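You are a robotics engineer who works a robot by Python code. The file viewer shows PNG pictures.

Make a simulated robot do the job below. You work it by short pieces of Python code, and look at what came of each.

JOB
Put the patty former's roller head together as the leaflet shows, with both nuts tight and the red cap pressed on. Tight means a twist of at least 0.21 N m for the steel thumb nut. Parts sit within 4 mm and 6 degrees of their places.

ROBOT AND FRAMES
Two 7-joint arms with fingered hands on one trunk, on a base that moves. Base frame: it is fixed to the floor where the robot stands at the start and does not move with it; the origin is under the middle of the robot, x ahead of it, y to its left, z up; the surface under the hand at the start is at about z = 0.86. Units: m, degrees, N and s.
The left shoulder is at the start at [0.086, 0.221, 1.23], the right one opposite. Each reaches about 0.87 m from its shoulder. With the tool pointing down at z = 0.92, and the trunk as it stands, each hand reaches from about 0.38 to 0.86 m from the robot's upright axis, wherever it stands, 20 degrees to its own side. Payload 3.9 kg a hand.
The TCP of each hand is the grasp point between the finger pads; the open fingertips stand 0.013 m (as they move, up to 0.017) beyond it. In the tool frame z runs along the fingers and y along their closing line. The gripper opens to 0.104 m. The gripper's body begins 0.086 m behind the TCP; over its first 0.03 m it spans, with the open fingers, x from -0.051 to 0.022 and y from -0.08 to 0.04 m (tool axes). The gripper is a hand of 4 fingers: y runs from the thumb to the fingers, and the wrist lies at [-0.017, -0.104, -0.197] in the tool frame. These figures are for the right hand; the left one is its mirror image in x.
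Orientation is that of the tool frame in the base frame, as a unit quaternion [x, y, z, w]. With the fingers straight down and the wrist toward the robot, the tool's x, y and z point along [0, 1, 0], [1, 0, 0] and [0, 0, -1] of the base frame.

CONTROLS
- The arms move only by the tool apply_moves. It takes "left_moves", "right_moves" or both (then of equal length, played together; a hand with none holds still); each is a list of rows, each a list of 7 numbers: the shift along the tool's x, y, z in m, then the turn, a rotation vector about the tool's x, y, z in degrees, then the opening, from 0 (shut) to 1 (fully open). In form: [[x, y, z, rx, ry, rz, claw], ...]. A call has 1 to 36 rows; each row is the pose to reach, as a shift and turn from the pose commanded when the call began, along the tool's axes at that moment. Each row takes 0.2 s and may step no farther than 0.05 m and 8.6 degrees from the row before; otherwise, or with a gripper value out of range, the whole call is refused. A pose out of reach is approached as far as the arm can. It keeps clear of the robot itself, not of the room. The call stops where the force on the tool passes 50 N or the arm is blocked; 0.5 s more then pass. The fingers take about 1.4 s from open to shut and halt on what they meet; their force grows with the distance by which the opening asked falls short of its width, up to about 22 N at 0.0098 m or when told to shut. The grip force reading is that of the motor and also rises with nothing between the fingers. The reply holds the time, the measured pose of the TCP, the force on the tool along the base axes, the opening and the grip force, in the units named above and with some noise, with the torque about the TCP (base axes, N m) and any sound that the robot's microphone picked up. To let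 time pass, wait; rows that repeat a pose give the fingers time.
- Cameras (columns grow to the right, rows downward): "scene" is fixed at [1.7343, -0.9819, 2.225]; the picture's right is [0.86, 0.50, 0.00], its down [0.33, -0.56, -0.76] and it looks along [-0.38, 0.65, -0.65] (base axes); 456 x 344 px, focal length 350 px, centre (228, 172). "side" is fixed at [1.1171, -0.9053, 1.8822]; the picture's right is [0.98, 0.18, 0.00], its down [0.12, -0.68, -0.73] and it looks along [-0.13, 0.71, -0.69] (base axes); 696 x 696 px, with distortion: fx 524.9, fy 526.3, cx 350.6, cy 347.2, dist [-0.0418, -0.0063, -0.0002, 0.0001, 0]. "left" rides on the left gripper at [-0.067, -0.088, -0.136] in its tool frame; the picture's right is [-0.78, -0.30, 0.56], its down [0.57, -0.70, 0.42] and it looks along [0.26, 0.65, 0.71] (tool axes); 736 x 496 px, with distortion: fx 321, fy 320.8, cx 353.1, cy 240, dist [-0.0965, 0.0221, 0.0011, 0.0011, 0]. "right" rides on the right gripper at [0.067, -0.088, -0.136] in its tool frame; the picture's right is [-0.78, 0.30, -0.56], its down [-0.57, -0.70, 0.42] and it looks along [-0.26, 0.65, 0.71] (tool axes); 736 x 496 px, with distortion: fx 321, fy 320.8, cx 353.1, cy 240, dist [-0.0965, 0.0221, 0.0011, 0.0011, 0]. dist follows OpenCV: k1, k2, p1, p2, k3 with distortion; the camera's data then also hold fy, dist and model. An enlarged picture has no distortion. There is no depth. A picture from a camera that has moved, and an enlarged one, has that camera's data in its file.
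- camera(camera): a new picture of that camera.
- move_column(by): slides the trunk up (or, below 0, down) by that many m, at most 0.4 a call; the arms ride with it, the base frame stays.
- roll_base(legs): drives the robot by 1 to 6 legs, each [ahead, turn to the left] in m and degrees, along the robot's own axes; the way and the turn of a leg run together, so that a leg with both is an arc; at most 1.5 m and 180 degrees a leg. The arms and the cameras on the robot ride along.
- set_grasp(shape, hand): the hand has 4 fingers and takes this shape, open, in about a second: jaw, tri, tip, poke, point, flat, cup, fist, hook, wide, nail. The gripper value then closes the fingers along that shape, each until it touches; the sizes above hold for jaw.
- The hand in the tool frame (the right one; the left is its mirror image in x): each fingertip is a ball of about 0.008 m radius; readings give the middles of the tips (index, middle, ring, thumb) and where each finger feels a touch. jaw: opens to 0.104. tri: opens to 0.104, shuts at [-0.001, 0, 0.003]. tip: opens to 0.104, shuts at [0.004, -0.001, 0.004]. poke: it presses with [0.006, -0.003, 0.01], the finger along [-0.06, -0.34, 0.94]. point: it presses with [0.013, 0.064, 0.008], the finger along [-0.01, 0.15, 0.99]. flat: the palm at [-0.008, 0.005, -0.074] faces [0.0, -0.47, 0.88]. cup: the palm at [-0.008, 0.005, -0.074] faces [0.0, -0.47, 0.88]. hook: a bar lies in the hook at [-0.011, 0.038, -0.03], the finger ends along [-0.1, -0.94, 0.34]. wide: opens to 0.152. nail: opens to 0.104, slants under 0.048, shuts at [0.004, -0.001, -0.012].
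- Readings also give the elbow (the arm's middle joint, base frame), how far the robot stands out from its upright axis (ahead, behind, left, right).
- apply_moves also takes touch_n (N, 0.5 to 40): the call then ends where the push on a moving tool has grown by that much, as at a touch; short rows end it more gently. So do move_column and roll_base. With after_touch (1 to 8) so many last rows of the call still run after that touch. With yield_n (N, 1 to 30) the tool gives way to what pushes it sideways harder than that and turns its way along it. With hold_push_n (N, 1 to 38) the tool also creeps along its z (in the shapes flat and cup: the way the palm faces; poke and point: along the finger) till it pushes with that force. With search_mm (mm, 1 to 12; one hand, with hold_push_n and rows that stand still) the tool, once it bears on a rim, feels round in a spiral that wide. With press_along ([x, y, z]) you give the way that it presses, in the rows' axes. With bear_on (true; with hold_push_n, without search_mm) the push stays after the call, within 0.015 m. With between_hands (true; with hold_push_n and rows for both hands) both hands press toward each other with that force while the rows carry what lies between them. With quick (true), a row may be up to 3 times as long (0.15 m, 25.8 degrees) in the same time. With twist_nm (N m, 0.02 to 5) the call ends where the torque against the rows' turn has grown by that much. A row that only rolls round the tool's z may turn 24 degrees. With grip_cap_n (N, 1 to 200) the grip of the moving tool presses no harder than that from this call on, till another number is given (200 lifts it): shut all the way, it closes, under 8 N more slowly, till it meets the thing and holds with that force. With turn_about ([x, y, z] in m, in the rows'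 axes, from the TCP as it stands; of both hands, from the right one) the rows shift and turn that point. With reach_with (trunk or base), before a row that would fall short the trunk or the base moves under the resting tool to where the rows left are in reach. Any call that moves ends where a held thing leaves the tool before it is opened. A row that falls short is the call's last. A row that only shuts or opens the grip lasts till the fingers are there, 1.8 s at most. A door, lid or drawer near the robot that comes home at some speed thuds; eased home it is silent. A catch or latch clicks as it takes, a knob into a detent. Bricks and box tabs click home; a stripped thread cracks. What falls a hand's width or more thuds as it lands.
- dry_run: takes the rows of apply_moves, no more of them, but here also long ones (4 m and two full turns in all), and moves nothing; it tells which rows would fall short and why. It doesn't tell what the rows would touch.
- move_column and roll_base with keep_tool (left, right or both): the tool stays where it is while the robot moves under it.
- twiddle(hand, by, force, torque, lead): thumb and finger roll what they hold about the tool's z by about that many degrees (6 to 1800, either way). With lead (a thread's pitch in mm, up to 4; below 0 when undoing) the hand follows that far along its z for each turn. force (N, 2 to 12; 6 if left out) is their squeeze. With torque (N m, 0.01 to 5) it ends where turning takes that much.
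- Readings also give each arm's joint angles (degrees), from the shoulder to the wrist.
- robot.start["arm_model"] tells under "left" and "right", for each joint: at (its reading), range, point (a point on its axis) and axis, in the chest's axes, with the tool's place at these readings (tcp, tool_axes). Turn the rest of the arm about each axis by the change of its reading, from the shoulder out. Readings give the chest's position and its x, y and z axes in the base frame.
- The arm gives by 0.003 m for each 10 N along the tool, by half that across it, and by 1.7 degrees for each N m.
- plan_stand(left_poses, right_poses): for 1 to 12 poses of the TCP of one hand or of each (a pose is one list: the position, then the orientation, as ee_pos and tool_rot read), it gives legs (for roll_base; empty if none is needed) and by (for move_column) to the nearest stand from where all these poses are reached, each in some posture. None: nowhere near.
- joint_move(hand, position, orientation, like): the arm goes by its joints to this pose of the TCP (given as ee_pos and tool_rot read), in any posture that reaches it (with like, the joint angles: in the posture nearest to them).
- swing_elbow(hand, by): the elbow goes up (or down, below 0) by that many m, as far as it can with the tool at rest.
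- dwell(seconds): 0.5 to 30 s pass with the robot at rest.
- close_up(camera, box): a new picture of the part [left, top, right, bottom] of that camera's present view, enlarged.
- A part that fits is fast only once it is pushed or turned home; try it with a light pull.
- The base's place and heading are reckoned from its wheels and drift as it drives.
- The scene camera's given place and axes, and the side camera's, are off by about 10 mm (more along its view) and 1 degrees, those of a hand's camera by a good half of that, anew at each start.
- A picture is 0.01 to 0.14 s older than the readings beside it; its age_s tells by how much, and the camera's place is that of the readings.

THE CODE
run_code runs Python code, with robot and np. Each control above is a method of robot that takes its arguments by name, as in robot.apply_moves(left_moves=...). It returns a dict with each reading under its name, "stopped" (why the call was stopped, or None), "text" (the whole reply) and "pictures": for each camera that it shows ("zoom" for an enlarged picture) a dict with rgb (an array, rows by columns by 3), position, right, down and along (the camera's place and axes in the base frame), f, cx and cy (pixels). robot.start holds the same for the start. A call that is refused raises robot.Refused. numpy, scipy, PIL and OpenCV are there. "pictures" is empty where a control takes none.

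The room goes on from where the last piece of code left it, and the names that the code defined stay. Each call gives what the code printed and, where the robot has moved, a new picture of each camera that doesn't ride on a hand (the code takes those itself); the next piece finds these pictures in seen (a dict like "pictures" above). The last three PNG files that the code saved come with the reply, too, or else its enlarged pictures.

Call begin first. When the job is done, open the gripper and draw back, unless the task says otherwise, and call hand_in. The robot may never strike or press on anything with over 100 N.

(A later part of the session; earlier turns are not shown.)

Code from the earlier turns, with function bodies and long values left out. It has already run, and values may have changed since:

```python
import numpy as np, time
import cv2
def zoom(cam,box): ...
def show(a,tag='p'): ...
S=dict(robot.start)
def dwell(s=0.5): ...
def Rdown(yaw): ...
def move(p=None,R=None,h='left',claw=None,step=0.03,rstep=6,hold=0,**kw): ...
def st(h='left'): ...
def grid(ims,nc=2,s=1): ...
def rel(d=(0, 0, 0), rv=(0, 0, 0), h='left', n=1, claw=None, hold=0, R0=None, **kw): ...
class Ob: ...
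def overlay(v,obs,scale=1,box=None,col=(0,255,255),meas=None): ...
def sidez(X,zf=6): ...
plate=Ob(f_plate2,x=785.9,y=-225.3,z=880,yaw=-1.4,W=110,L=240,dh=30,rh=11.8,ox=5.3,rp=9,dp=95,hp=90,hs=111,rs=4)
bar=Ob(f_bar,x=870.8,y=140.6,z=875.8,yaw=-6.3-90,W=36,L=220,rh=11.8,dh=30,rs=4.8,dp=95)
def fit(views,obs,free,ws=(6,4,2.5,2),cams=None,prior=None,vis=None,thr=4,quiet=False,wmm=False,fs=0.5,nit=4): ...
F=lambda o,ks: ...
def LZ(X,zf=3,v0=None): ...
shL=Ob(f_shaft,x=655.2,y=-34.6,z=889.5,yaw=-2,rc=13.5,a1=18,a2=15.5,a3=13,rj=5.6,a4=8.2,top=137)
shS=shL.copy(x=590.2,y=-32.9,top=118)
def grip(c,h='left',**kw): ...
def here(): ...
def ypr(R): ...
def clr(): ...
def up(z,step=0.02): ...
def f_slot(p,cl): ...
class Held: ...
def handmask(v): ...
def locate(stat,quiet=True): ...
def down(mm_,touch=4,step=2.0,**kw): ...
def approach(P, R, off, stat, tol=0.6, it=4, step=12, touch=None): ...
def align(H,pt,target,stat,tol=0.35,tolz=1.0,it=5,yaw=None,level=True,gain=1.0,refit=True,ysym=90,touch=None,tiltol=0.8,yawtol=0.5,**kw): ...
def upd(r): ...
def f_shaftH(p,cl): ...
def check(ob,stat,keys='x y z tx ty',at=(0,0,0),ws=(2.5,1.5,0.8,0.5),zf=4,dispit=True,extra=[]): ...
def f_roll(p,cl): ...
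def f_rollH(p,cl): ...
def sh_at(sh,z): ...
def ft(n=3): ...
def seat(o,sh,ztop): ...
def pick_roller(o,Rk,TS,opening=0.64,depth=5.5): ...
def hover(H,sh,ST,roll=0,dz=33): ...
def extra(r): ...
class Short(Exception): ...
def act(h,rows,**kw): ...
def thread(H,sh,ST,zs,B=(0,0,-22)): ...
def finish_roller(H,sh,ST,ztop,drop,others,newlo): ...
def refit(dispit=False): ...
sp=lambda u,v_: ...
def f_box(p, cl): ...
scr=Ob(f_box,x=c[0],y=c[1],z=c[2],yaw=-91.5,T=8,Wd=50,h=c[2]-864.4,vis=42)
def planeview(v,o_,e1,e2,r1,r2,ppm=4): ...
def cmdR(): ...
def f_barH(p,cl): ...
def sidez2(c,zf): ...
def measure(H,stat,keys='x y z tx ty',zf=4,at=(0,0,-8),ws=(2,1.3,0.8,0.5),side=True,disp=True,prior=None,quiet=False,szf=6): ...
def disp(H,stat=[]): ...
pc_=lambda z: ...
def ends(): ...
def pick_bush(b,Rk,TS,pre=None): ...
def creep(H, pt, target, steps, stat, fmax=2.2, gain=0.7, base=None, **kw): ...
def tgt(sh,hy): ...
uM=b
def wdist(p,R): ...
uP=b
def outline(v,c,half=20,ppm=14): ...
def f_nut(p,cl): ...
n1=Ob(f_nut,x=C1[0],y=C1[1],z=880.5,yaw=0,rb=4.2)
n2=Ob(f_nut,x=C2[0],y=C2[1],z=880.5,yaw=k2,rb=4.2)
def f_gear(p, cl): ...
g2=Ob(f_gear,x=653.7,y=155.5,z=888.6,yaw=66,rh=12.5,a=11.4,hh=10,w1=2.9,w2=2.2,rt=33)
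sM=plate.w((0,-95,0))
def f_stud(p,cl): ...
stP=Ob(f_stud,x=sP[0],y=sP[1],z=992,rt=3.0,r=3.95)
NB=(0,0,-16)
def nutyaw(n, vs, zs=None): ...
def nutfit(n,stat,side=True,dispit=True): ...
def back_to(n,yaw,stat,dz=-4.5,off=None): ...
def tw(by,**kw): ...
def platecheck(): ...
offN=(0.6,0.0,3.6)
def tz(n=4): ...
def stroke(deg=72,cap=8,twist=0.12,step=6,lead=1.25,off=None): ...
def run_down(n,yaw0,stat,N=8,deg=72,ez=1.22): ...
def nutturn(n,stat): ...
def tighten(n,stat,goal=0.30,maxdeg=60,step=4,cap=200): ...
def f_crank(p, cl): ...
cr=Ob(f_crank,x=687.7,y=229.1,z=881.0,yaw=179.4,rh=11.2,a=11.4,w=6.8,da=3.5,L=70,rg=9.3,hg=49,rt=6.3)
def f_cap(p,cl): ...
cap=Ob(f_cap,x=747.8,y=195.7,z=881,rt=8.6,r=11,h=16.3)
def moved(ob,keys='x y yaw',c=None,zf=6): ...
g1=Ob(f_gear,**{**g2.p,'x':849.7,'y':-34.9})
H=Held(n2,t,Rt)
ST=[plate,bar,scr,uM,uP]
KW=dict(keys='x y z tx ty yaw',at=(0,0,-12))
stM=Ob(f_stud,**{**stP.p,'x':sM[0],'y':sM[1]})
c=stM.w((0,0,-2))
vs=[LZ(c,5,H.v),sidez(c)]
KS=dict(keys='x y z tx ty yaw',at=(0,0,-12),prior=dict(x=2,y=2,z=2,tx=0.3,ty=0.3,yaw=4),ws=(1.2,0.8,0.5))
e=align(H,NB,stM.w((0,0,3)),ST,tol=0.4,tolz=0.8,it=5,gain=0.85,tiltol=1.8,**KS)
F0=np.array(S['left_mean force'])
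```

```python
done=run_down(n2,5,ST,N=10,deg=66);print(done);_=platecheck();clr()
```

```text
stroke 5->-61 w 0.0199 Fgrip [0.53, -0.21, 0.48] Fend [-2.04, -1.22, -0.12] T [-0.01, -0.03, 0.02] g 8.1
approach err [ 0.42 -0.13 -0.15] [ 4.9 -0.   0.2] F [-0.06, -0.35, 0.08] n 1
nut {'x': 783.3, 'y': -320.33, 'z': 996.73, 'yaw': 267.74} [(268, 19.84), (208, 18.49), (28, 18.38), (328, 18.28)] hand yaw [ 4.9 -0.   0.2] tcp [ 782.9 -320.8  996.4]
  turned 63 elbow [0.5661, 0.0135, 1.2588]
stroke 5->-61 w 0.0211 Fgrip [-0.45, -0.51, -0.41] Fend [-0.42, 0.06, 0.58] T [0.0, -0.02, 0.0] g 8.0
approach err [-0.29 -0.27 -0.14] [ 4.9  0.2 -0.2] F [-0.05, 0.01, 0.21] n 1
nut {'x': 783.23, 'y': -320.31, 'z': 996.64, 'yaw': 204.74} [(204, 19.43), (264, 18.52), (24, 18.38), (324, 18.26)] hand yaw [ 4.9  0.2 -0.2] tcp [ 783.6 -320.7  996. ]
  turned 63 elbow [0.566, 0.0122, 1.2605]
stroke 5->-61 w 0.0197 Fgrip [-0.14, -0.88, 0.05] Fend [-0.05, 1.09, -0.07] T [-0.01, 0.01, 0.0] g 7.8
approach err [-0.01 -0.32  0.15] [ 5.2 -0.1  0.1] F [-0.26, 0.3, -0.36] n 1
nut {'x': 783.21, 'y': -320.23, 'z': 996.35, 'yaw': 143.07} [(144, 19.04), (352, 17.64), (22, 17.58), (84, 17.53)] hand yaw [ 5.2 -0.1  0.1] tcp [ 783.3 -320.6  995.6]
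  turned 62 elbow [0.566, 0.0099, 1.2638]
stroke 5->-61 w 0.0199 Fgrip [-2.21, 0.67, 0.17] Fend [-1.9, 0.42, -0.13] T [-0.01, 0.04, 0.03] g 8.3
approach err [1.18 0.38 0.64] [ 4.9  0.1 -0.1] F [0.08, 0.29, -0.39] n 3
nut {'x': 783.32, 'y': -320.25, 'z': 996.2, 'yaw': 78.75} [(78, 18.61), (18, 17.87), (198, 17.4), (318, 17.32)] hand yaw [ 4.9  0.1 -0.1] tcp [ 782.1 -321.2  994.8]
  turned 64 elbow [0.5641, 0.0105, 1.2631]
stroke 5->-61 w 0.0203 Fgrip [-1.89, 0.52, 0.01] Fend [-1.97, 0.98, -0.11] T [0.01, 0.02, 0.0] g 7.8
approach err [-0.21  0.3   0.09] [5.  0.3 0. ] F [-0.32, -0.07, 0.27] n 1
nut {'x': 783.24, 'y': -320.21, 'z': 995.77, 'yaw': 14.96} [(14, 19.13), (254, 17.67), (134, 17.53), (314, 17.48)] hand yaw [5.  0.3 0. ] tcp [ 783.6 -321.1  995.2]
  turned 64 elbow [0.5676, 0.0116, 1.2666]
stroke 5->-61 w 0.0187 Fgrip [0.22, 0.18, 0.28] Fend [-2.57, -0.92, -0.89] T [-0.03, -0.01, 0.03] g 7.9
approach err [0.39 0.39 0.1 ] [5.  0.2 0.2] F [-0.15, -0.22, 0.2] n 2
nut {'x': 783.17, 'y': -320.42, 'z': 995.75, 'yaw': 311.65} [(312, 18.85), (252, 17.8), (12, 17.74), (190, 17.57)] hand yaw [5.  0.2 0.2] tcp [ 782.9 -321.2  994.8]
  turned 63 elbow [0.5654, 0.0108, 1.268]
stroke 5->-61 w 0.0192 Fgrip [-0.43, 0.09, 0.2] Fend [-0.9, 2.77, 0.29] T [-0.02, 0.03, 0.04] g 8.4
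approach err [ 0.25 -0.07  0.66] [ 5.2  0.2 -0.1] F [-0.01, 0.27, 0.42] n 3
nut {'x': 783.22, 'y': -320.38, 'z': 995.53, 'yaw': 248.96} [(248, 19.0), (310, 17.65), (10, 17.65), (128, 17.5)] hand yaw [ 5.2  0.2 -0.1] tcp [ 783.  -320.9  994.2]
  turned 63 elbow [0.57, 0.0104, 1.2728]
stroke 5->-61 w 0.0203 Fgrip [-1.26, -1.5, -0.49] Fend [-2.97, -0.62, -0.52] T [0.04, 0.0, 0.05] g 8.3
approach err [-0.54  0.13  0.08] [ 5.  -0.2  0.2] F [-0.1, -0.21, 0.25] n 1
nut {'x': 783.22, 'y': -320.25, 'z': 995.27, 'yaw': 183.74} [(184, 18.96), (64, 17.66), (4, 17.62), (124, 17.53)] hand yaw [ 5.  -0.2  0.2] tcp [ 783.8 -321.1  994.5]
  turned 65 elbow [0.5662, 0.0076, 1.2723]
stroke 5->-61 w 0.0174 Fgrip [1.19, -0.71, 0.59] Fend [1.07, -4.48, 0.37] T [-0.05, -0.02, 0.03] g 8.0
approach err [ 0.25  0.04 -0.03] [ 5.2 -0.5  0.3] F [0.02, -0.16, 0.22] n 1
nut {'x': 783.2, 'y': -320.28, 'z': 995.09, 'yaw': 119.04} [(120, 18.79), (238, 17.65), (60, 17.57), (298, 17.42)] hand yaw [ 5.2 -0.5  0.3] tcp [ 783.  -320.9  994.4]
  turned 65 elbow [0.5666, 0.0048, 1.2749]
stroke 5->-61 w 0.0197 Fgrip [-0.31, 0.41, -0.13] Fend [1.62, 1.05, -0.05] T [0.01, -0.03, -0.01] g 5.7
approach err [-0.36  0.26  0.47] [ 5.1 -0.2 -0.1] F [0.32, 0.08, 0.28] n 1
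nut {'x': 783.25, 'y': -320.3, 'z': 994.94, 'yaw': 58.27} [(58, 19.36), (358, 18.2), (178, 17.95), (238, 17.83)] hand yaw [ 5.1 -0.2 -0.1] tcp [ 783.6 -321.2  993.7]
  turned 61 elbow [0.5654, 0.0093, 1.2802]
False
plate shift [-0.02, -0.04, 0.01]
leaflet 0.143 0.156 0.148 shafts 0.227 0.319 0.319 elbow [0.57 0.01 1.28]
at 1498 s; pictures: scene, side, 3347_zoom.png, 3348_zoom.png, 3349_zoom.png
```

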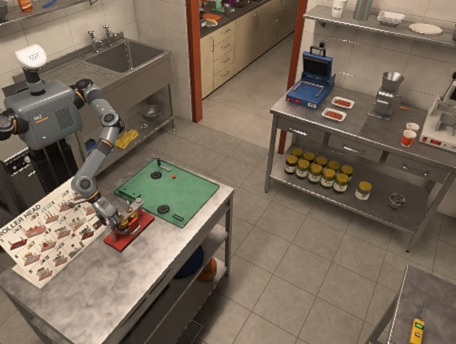

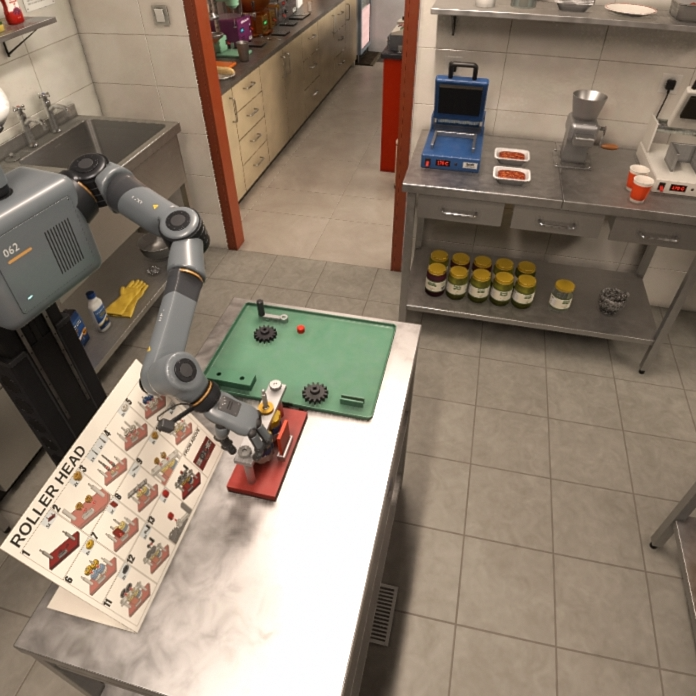

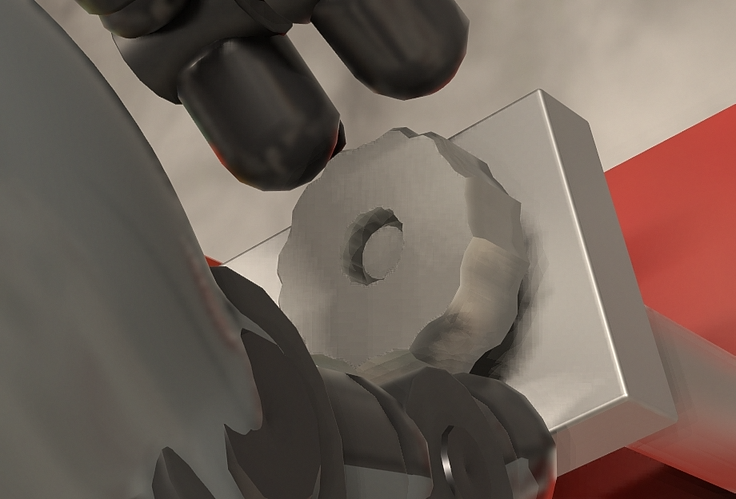

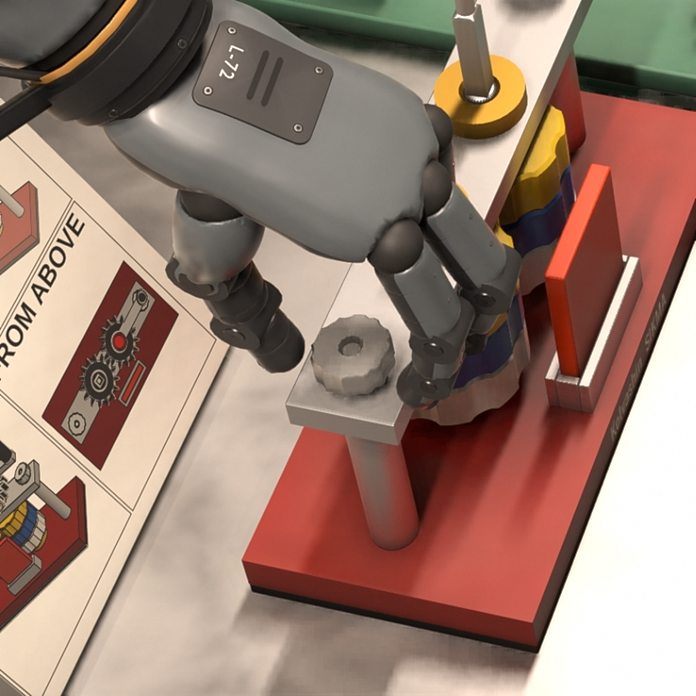

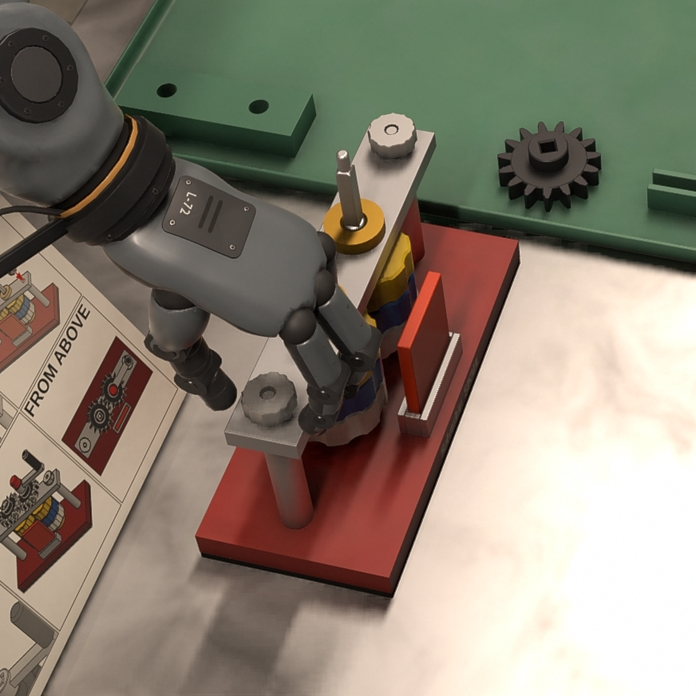

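```python
done=run_down(n2,5,ST,N=10,deg=62);print(done);_=platecheck();clr()
```

```text
stroke 5->-57 w 0.0189 Fgrip [0.23, -0.87, -0.18] Fend [-2.38, -0.01, 0.21] T [-0.02, 0.0, 0.01] g 7.6
approach err [ 0.46 -0.47  0.04] [ 5.3 -0.2  0.2] F [-0.44, 0.25, 0.24] n 1
nut {'x': 783.29, 'y': -320.37, 'z': 994.6, 'yaw': 357.51} [(358, 19.31), (58, 17.82), (118, 17.77), (298, 17.56)] hand yaw [ 5.3 -0.2  0.2] tcp [ 782.8 -320.5  994. ]
  turned 61 elbow [0.568, 0.0064, 1.2829]
stroke 5->-57 w 0.0195 Fgrip [0.37, -0.08, -0.24] Fend [-0.03, -0.3, 0.0] T [-0.02, 0.0, 0.01] g 8.3
approach err [0.35 0.51 0.21] [4.8 0.3 0.2] F [-0.16, 0.08, 0.18] n 1
nut {'x': 783.24, 'y': -320.34, 'z': 994.38, 'yaw': 297.06} [(296, 19.11), (176, 18.08), (236, 18.01), (356, 17.94)] hand yaw [4.8 0.3 0.2] tcp [ 783.  -321.5  993.5]
  turned 60 elbow [0.5691, 0.0075, 1.2813]
stroke 5->-57 w 0.0207 Fgrip [0.59, 0.0, 0.07] Fend [0.29, -1.73, -0.07] T [-0.02, 0.0, 0.06] g 8.2
approach err [ 0.18  0.07 -0.31] [ 5.1 -0.3  0.3] F [0.03, 0.33, -0.06] n 0
nut {'x': 783.1, 'y': -320.3, 'z': 994.07, 'yaw': 239.49} [(240, 18.4), (0, 17.62), (210, 17.28), (298, 17.27)] hand yaw [ 5.1 -0.3  0.3] tcp [ 783.1 -321.   993.8]
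  turned 58 elbow [0.5677, 0.0066, 1.2843]
stroke 5->-57 w 0.0178 Fgrip [1.63, -0.9, 0.43] Fend [0.21, -2.45, 0.84] T [0.0, -0.01, 0.05] g 8.6
approach err [-0.53  0.26  0.19] [ 4.7 -0.2 -0. ] F [0.07, 0.45, -0.21] n 1
nut {'x': 783.11, 'y': -320.35, 'z': 994.01, 'yaw': 178.18} [(178, 19.7), (298, 18.26), (58, 18.14), (238, 18.14)] hand yaw [ 4.7 -0.2 -0. ] tcp [ 783.7 -321.1  993. ]
  turned 61 elbow [0.5703, 0.01, 1.2789]
stroke 5->-57 w 0.0197 Fgrip [0.55, 0.18, 0.1] Fend [0.34, -1.0, -1.13] T [-0.01, -0.03, 0.0] g 8.3
approach err [-0.22 -0.21 -0.42] [4.9 0.1 0.2] F [-0.29, -0.38, -0.02] n 0
nut {'x': 783.17, 'y': -320.27, 'z': 993.83, 'yaw': 120.23} [(120, 19.29), (60, 17.78), (240, 17.76), (0, 17.67)] hand yaw [4.9 0.1 0.2] tcp [ 783.4 -320.7  993.5]
  turned 58 elbow [0.5649, 0.0084, 1.2865]
stroke 5->-57 w 0.0187 Fgrip [-0.16, 0.3, -0.22] Fend [-0.77, 0.83, -0.27] T [0.02, -0.03, 0.0] g 5.2
approach err [-0.06 -0.51  0.45] [ 4.9 -0.1  0.2] F [0.07, 0.16, 0.12] n 2
nut {'x': 783.2, 'y': -320.33, 'z': 993.67, 'yaw': 63.52} [(64, 19.21), (4, 18.17), (184, 18.07), (242, 17.99)] hand yaw [ 4.9 -0.1  0.2] tcp [ 783.3 -320.3  992.4]
  turned 57 elbow [0.5697, 0.0065, 1.2874]
stroke 5->-57 w 0.0193 Fgrip [-0.37, 0.33, -0.1] Fend [-1.49, 0.36, 0.06] T [0.02, 0.03, 0.1] g 7.3
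approach err [-0.44  0.09 -0.07] [ 5.3 -0.1  0.2] F [-0.01, 0.02, -0.18] n 1
nut {'x': 783.24, 'y': -320.38, 'z': 993.6, 'yaw': 6.81} [(6, 19.09), (126, 17.57), (246, 17.56), (306, 17.54)] hand yaw [ 5.3 -0.1  0.2] tcp [ 783.7 -321.   992.9]
  turned 57 elbow [0.5681, 0.0039, 1.2856]
STOPPED: stopped in row 7 (left hand): the torque grew by the amount asked; the commanded pose is now the measured one
stroke 5->-30 w 0.0184 Fgrip [-1.58, -0.24, 0.01] Fend [-3.0, -0.95, 0.18] T [0.01, -0.01, 0.12] g 7.7
approach err [ 0.34  0.78 -0.63] [ 4.9  0.1 -0.2] F [0.03, -0.12, 0.04] n 3
nut {'x': 783.24, 'y': -320.41, 'z': 993.59, 'yaw': 350.18} [(350, 19.07), (50, 17.63), (230, 17.45), (110, 17.36)] hand yaw [ 4.9  0.1 -0.2] tcp [ 782.9 -321.8  993.4]
  turned 17 elbow [0.568, 0.0091, 1.2828]
True
plate shift [-0.01, -0.04, 0.01]
leaflet 0.143 0.156 0.148 shafts 0.228 0.319 0.319 elbow [0.57 0.01 1.28]
at 1587 s; pictures: scene, side, 3472_zoom.png, 3473_zoom.png, 3474_zoom.png
```

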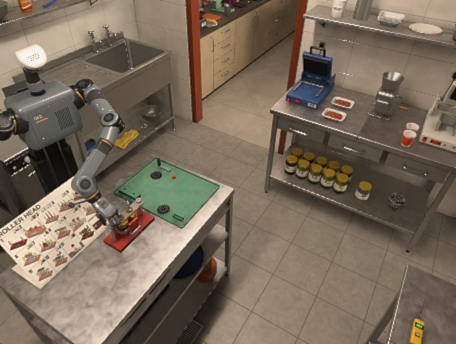

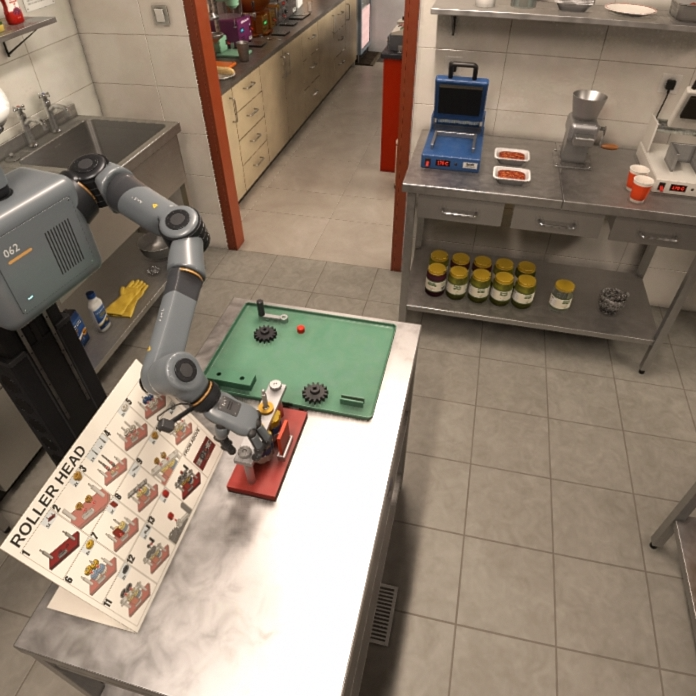

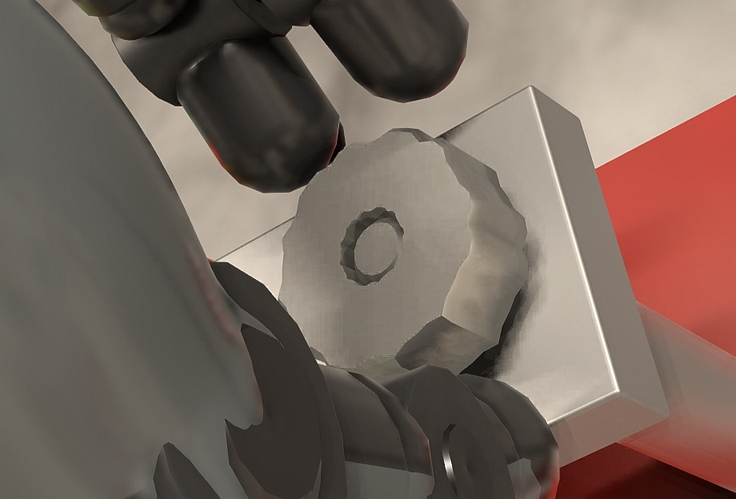

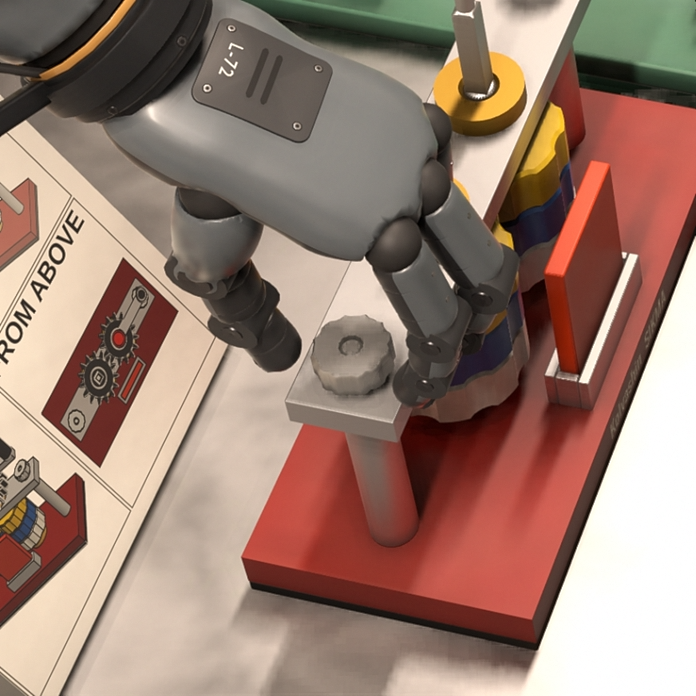

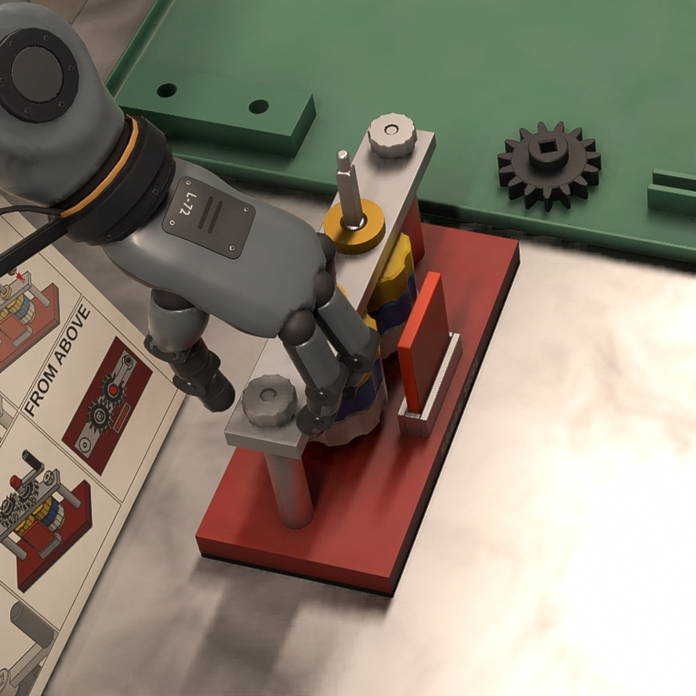

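```python
back_to(n2,5,ST,dz=-4.6,off=offN)
log2=tighten(n2,ST,goal=0.305,maxdeg=64);_=platecheck()
```

```text
approach err [ 0.38 -0.07  0.63] [ 4.9  0.1 -0.2] F [-0.12, -0.19, 0.28] n 3
free [ 0.003  0.007 -0.002] [ 0.02 -0.04 -0.05]
grip [-0.003 -0.007  0.007] [ 0.01  0.06 -0.12] 15.9 0.0169
  hand 0.8 nut 350.0 z 993.44 T [-0.01  -0.002  0.023] F [-1.18  1.38  0.11] g 22.3
  hand -2.9 nut 349.4 z 993.49 T [-0.017  0.015  0.115] F [-3.08  2.11  0.08] g 21.8
  hand -7.0 nut 345.9 z 993.48 T [ 0.008 -0.03   0.17 ] F [-1.44  0.7   0.11] g 21.7
  hand -10.7 nut 342.7 z 993.50 T [-0.015 -0.048  0.152] F [-0.99  0.91  0.  ] g 21.6
  hand -14.7 nut 339.8 z 993.51 T [ 0.005 -0.03   0.16 ] F [-1.12  1.22  0.17] g 21.5
  hand -18.6 nut 338.7 z 993.58 T [-0.008 -0.01   0.178] F [ 0.23 -0.74  0.02] g 21.6
  hand -22.7 nut 334.7 z 993.44 T [-0.01 -0.01  0.19] F [-1.84  0.91 -2.24] g 22.3
  hand -26.8 nut 331.8 z 993.49 T [-0.008 -0.02   0.19 ] F [ 1.38  0.16 -1.82] g 22.0
  hand -30.7 nut 329.5 z 993.50 T [-0.023 -0.022  0.185] F [ 1.94 -0.88 -1.76] g 21.6
  hand -34.6 nut 327.1 z 993.55 T [0.025 0.008 0.198] F [ 0.57 -0.98 -0.01] g 22.4
  hand -38.6 nut 324.8 z 993.64 T [0.005 0.015 0.23 ] F [-0.52 -0.7  -1.96] g 22.0
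  hand -42.6 nut 321.3 z 993.82 T [0.002 0.012 0.272] F [ 0.04 -1.14  0.17] g 22.6
  hand -46.5 nut 318.1 z 994.15 T [-0.028 -0.01   0.27 ] F [-0.02 -1.18 -1.79] g 21.9
  hand -50.7 nut 315.0 z 994.22 T [0.005 0.005 0.25 ] F [-0.63  0.71 -0.38] g 21.5
  hand -54.5 nut 313.2 z 994.13 T [ 0.035 -0.003  0.293] F [ 0.12  2.09 -0.49] g 22.0
  hand -58.3 nut 308.8 z 994.04 T [0.032 0.015 0.288] F [-0.32  1.34 -2.5 ] g 22.1
plate shift [-0.02, -0.01, -0.01]
at 1642 s; pictures: scene, side, p0156.png
```

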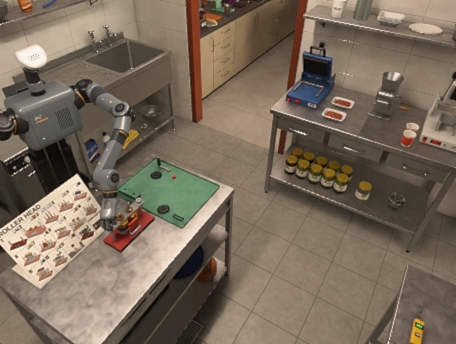

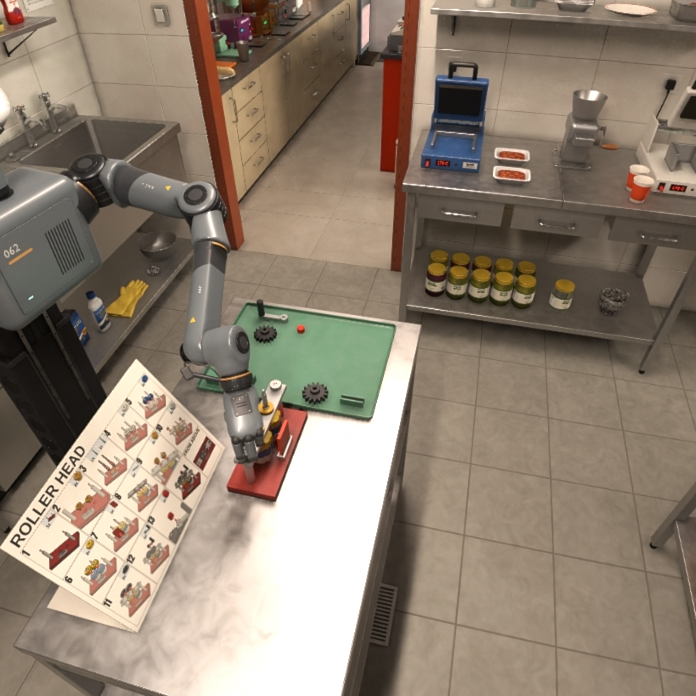

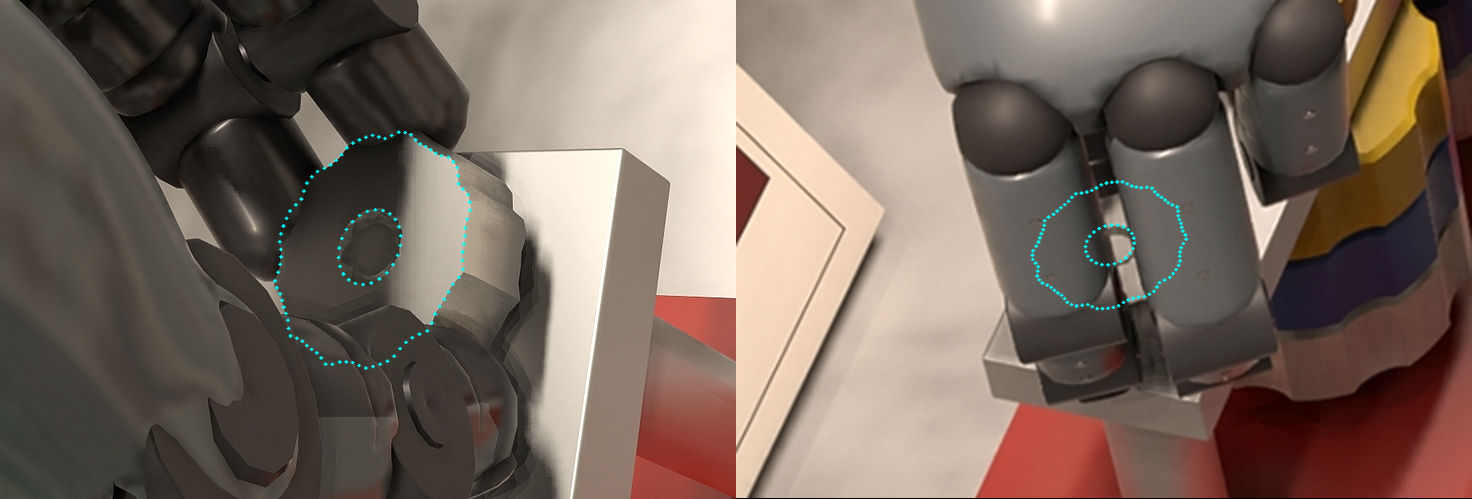

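```python
r=rel((0,0,0),(0,0,-5),n=2,turn_about=[offN[0]/1000,0,0]);print(tz(8));print(extra(r))
grip(0.34);dwell();print(tz(3))
n2.p.update(x=783.24,y=-320.4,z=993.5)
back_to(n2,-2,ST,dz=-4.3,off=offN);_=nutfit(n2,ST);_=platecheck()
rel((0,0,0.10),n=7);dwell();st();clr()
```

```text
(array([ 0.016, -0.012,  0.319]), array([ 1.08,  0.51, -2.21]))
[]
(array([0.   , 0.003, 0.01 ]), array([-0.03, -0.11, -0.12]))
approach err [-0.23  0.29  0.22] [-1.7 -0.1  0.4] F [0.27, 0.1, 0.15] n 1
nut {'x': 783.18, 'y': -320.3, 'z': 993.38, 'yaw': 305.51} [(306, 18.46), (6, 17.43), (184, 17.15), (66, 17.02)] hand yaw [-1.7 -0.1  0.4] tcp [ 783.5 -321.3  992.6]
plate shift [-0.02, -0.03, -0.01]
left p [ 0.7832 -0.3212  1.0934] ypr [-1.78 -0.07  0.41] F [-0.1, -0.9, -0.1] T [0.0, 0.04, 0.03] w 0.0375 g 0.1 q [92.3, 18.9, -88.9, 77.4, 58.0, -75.1, 94.7]
leaflet 0.213 0.219 0.191 shafts 0.291 0.368 0.368 elbow [0.58 0.03 1.34]
at 1658 s; pictures: scene, side, p0157.png
```

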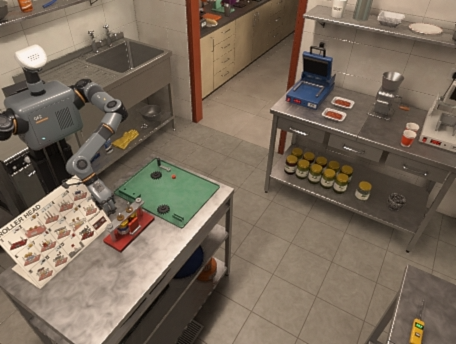

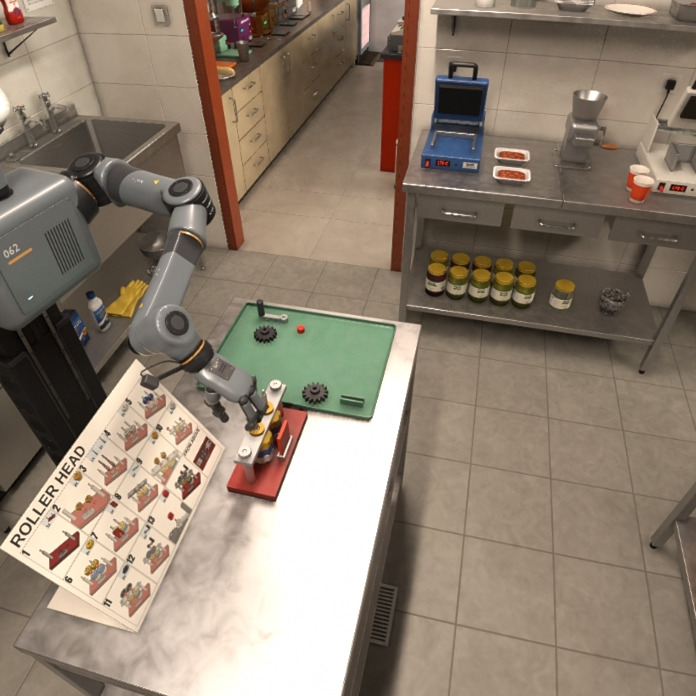

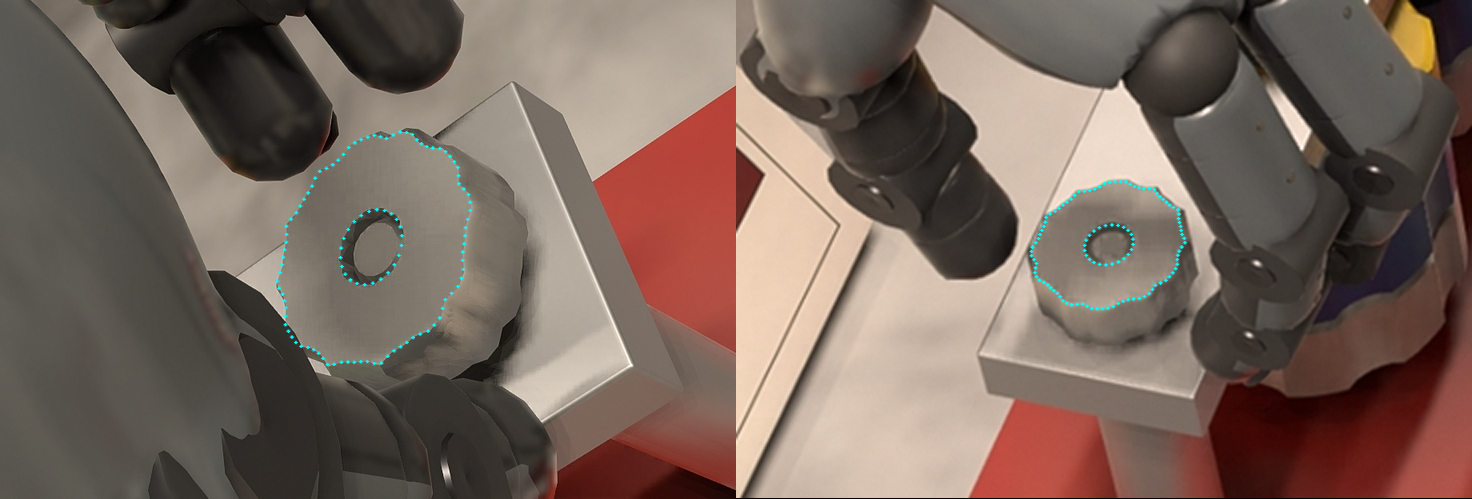

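```python
move(np.array([0.80,-0.20,1.095]),Rdown(-2));dwell()
print(shL.p,shS.p)
ST=[plate,bar,scr,uM,uP,n1,n2]
v=locate(ST,quiet=False);c=np.array([786,-225,1012.]);vs=[LZ(c,3.3,v),sidez(c)]
for s_ in (shS,shL):
    s_.p['lo']=90
    fit(vs,[s_],F(s_,'x y yaw'),ws=(1.3,0.8,0.5),wmm=True,fs=0.7)
show(grid([overlay(vs[0],[shS,shL]),overlay(vs[1],[shS,shL],2,(164,224,532,473))],2))
z=zoom('side',[125,420,235,530]);show(z['rgb'])
z=zoom('side',[95,520,205,630]);show(z['rgb'])
```

```text
{'yaw': 90.65715509278947, 'tx': 0.02653552108843322, 'ty': 0.03917802156658006, 'x': 786.4939318160106, 'y': -196.19152851956414, 'z': 894.2849952221748, 'rc': 13.551548142822822, 'a1': 17.87480520423167, 'a2': 15.369735170051092, 'a3': 12.79799787423551, 'rj': 5.976424153036855, 'a4': 8.319830178936954, 'top': 137, 'tc': 3, 'lo': 90, 'collar': 0} {'yaw': 89.41600079020064, 'tx': -0.021105556148277284, 'ty': 0.034821326641385965, 'x': 786.0359443525472, 'y': -254.62698333229525, 'z': 894.3482975833554, 'rc': 13.551548142822822, 'a1': 17.87480520423167, 'a2': 15.369735170051092, 'a3': 12.79799787423551, 'rj': 5.976424153036855, 'a4': 8.319830178936954, 'top': 118, 'lo': 90, 'tc': 3, 'collar': 0}

  cam 0 [-0.36  0.21 -0.76 -0.05 -0.11  0.11]
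  med px 0.19 [(0, 99, 184), (0, 81, 144), (0, 66, 70), (0, 68, 76), (0, 67, 76), (0, 94, 114), (0, 114, 114)]
x=785.33(0.07) y=-254.75(0.03) yaw=88.50(0.50)
  med px 0.14 [(0, 22, 27), (1, 19, 27)]
x=786.77(0.05) y=-194.84(0.05) yaw=91.86(0.62)
  med px 0.16 [(0, 22, 27), (1, 22, 27)]
at 1660 s; pictures: scene, side, p0158.png, p0159.png, p0160.png
```

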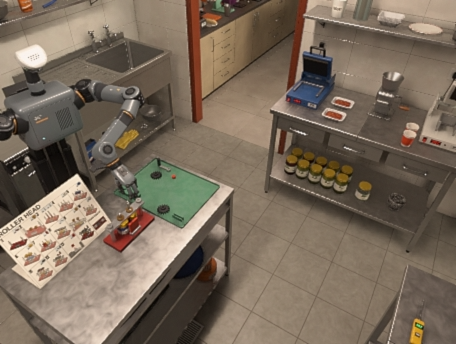

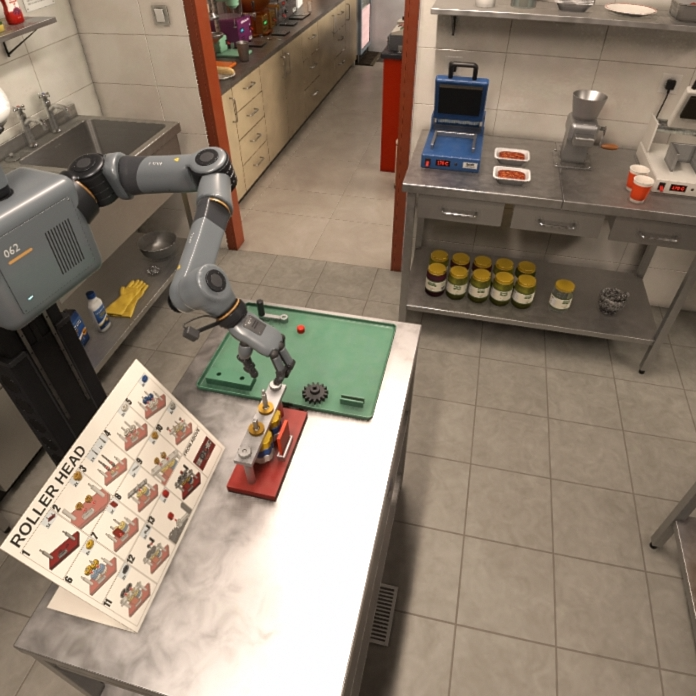

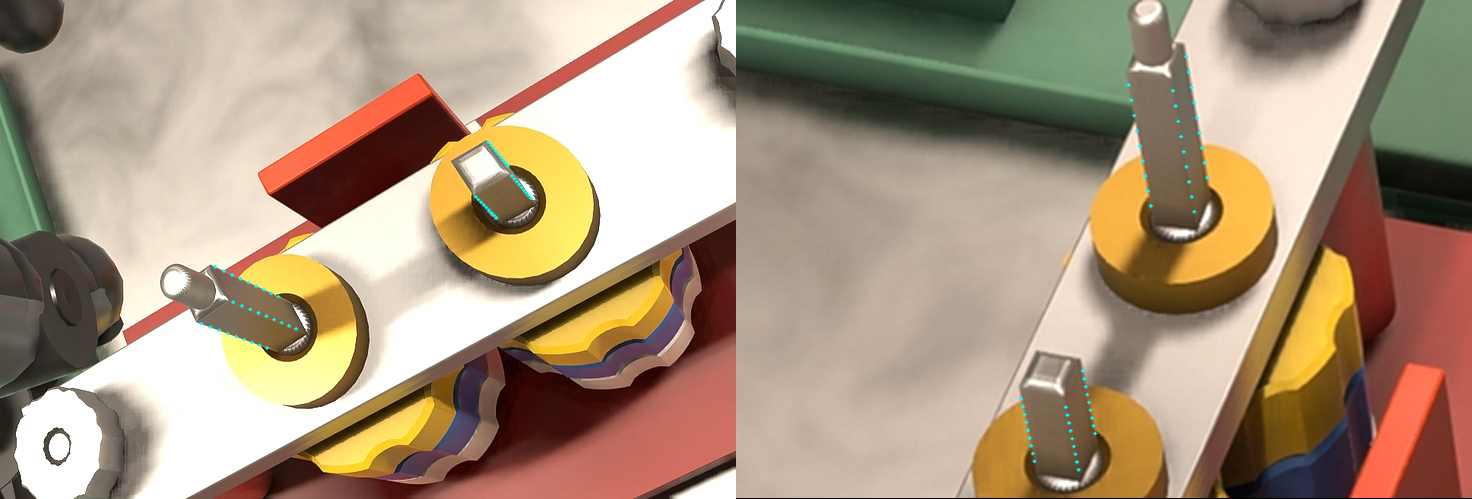

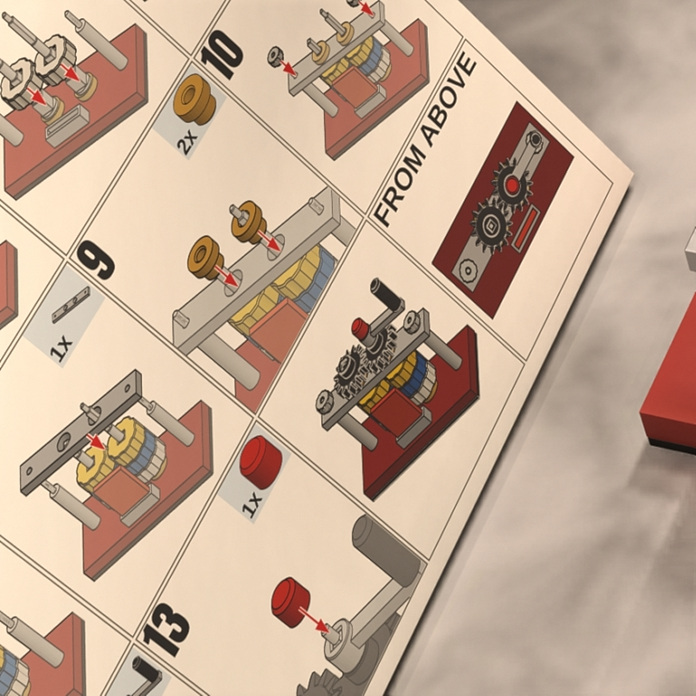

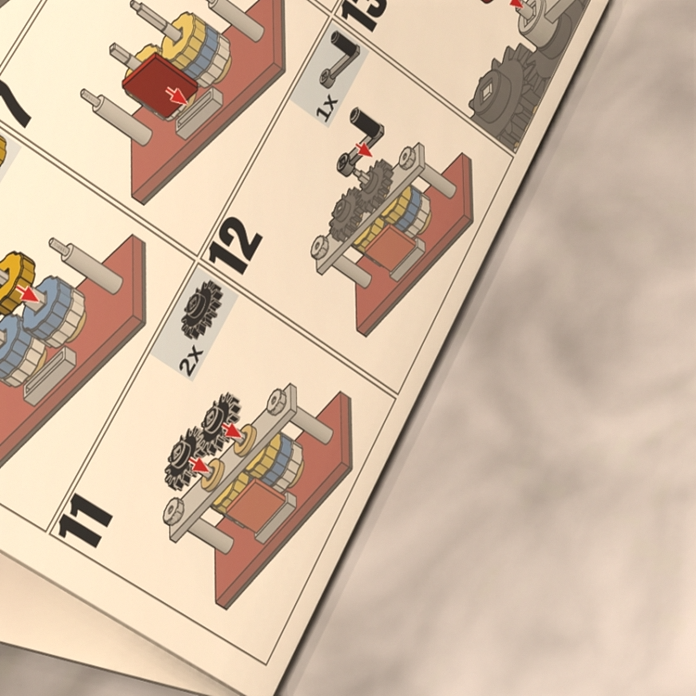

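```python
ims=[zoom('side',[125,420,235,530])['rgb'].astype(float) for k in range(4)]
im=np.mean(ims,0).astype(np.uint8)
show(cv2.resize(im[85:335,410:600],None,fx=4,fy=4,interpolation=cv2.INTER_CUBIC))
src=np.float32([[517,101],[574,143],[492,318],[433,271]])
k=5;dst=np.float32([[240*k+20,20],[240*k+20,112*k+20],[20,112*k+20],[20,20]])
Hm=cv2.getPerspectiveTransform(src,dst);w=cv2.warpPerspective(im,Hm,(240*k+40,112*k+40),flags=cv2.INTER_CUBIC);show(w)
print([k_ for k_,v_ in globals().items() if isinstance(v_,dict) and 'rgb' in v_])
```

```text
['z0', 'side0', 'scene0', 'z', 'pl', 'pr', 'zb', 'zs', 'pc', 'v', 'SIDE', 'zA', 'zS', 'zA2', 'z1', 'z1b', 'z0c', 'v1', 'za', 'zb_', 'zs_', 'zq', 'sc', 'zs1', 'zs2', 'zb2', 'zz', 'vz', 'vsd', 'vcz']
at 1660 s; pictures: p0161.png, p0162.png
```

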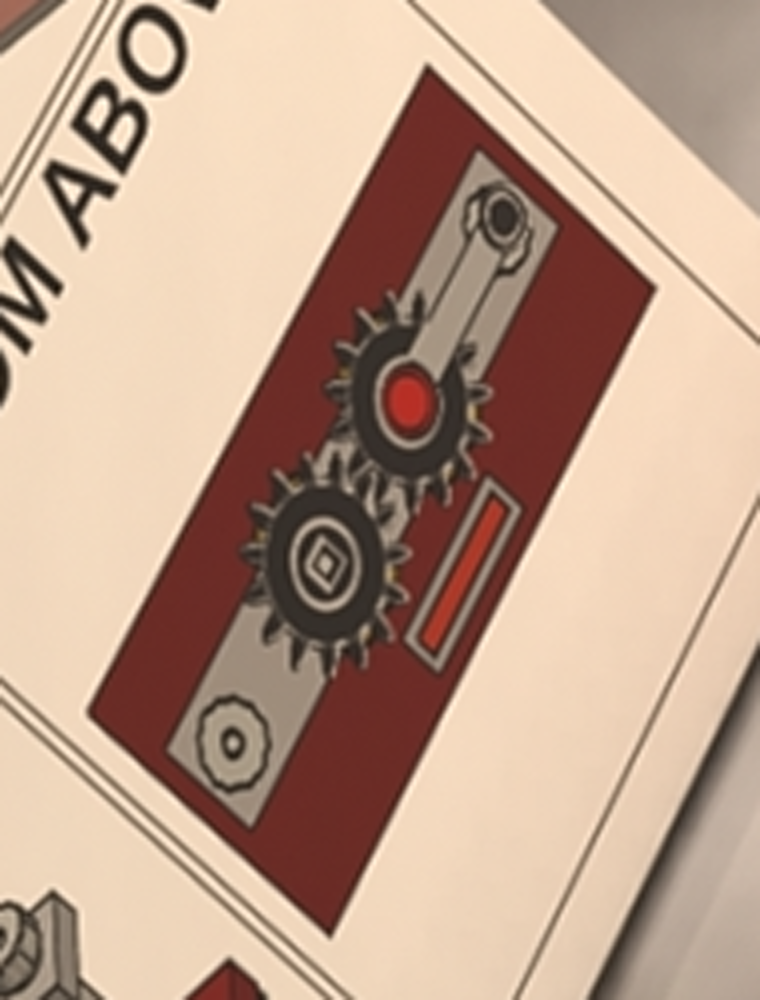

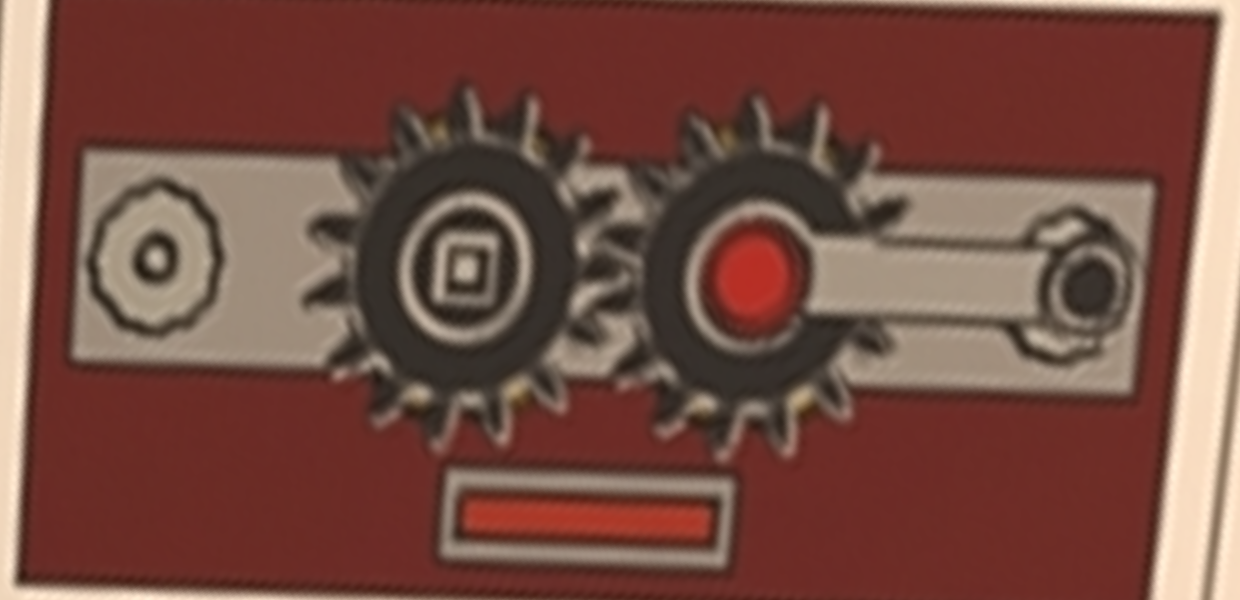

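```python
move(np.array([0.78,-0.02,1.09]),Rdown(-20))
yk=g2.p['yaw']-96;Rk=Rdown(yk);print(yk,[wdist(np.array([0.6535,0.156,z]),Rk) for z in (0.88,0.92,0.95)])
move(np.array([0.70,0.11,1.0]),Rk);grip(0.80)
move(np.array([0.655,0.153,0.945]),Rk);dwell();st();print(S['left_fingertips'],S['left_elbow'])
TS=[g2,cap,g1,cr]
offG=(1.0,-0.3,3.6)
approach(g2.w((0,0,12)),Rk,offG,TS,tol=1.0,it=3)
v=locate(TS);show(grid([overlay(v,TS),sidez(g2.w((0,0,10)))['rgb'][100:596]],2))
```

```text
-29.560267317498827 [np.float64(0.38333988729590707), np.float64(0.3590113764103287), np.float64(0.3427009524235945)]
left p [0.656  0.1562 0.9433] ypr [-29.74   0.1    0.06] F [-0.7, 0.3, 0.1] T [-0.01, -0.03, 0.01] w 0.0821 g 0.1 q [44.1, 104.3, -95.5, 125.9, -1.5, -14.2, 87.4]
[[-0.011, 0.0486, 0.0039], [0.0112, 0.0487, 0.0035], [0.0298, -0.0075, -0.0532], [-0.0001, -0.0503, 0.0028]] [0.3809, 0.3911, 1.373]
approach err [ 0.28 -0.44  0.45] [-29.6   0.1   0.1] F [0.32, 0.36, 0.09] n 2
at 1669 s; pictures: scene, side, p0163.png
```

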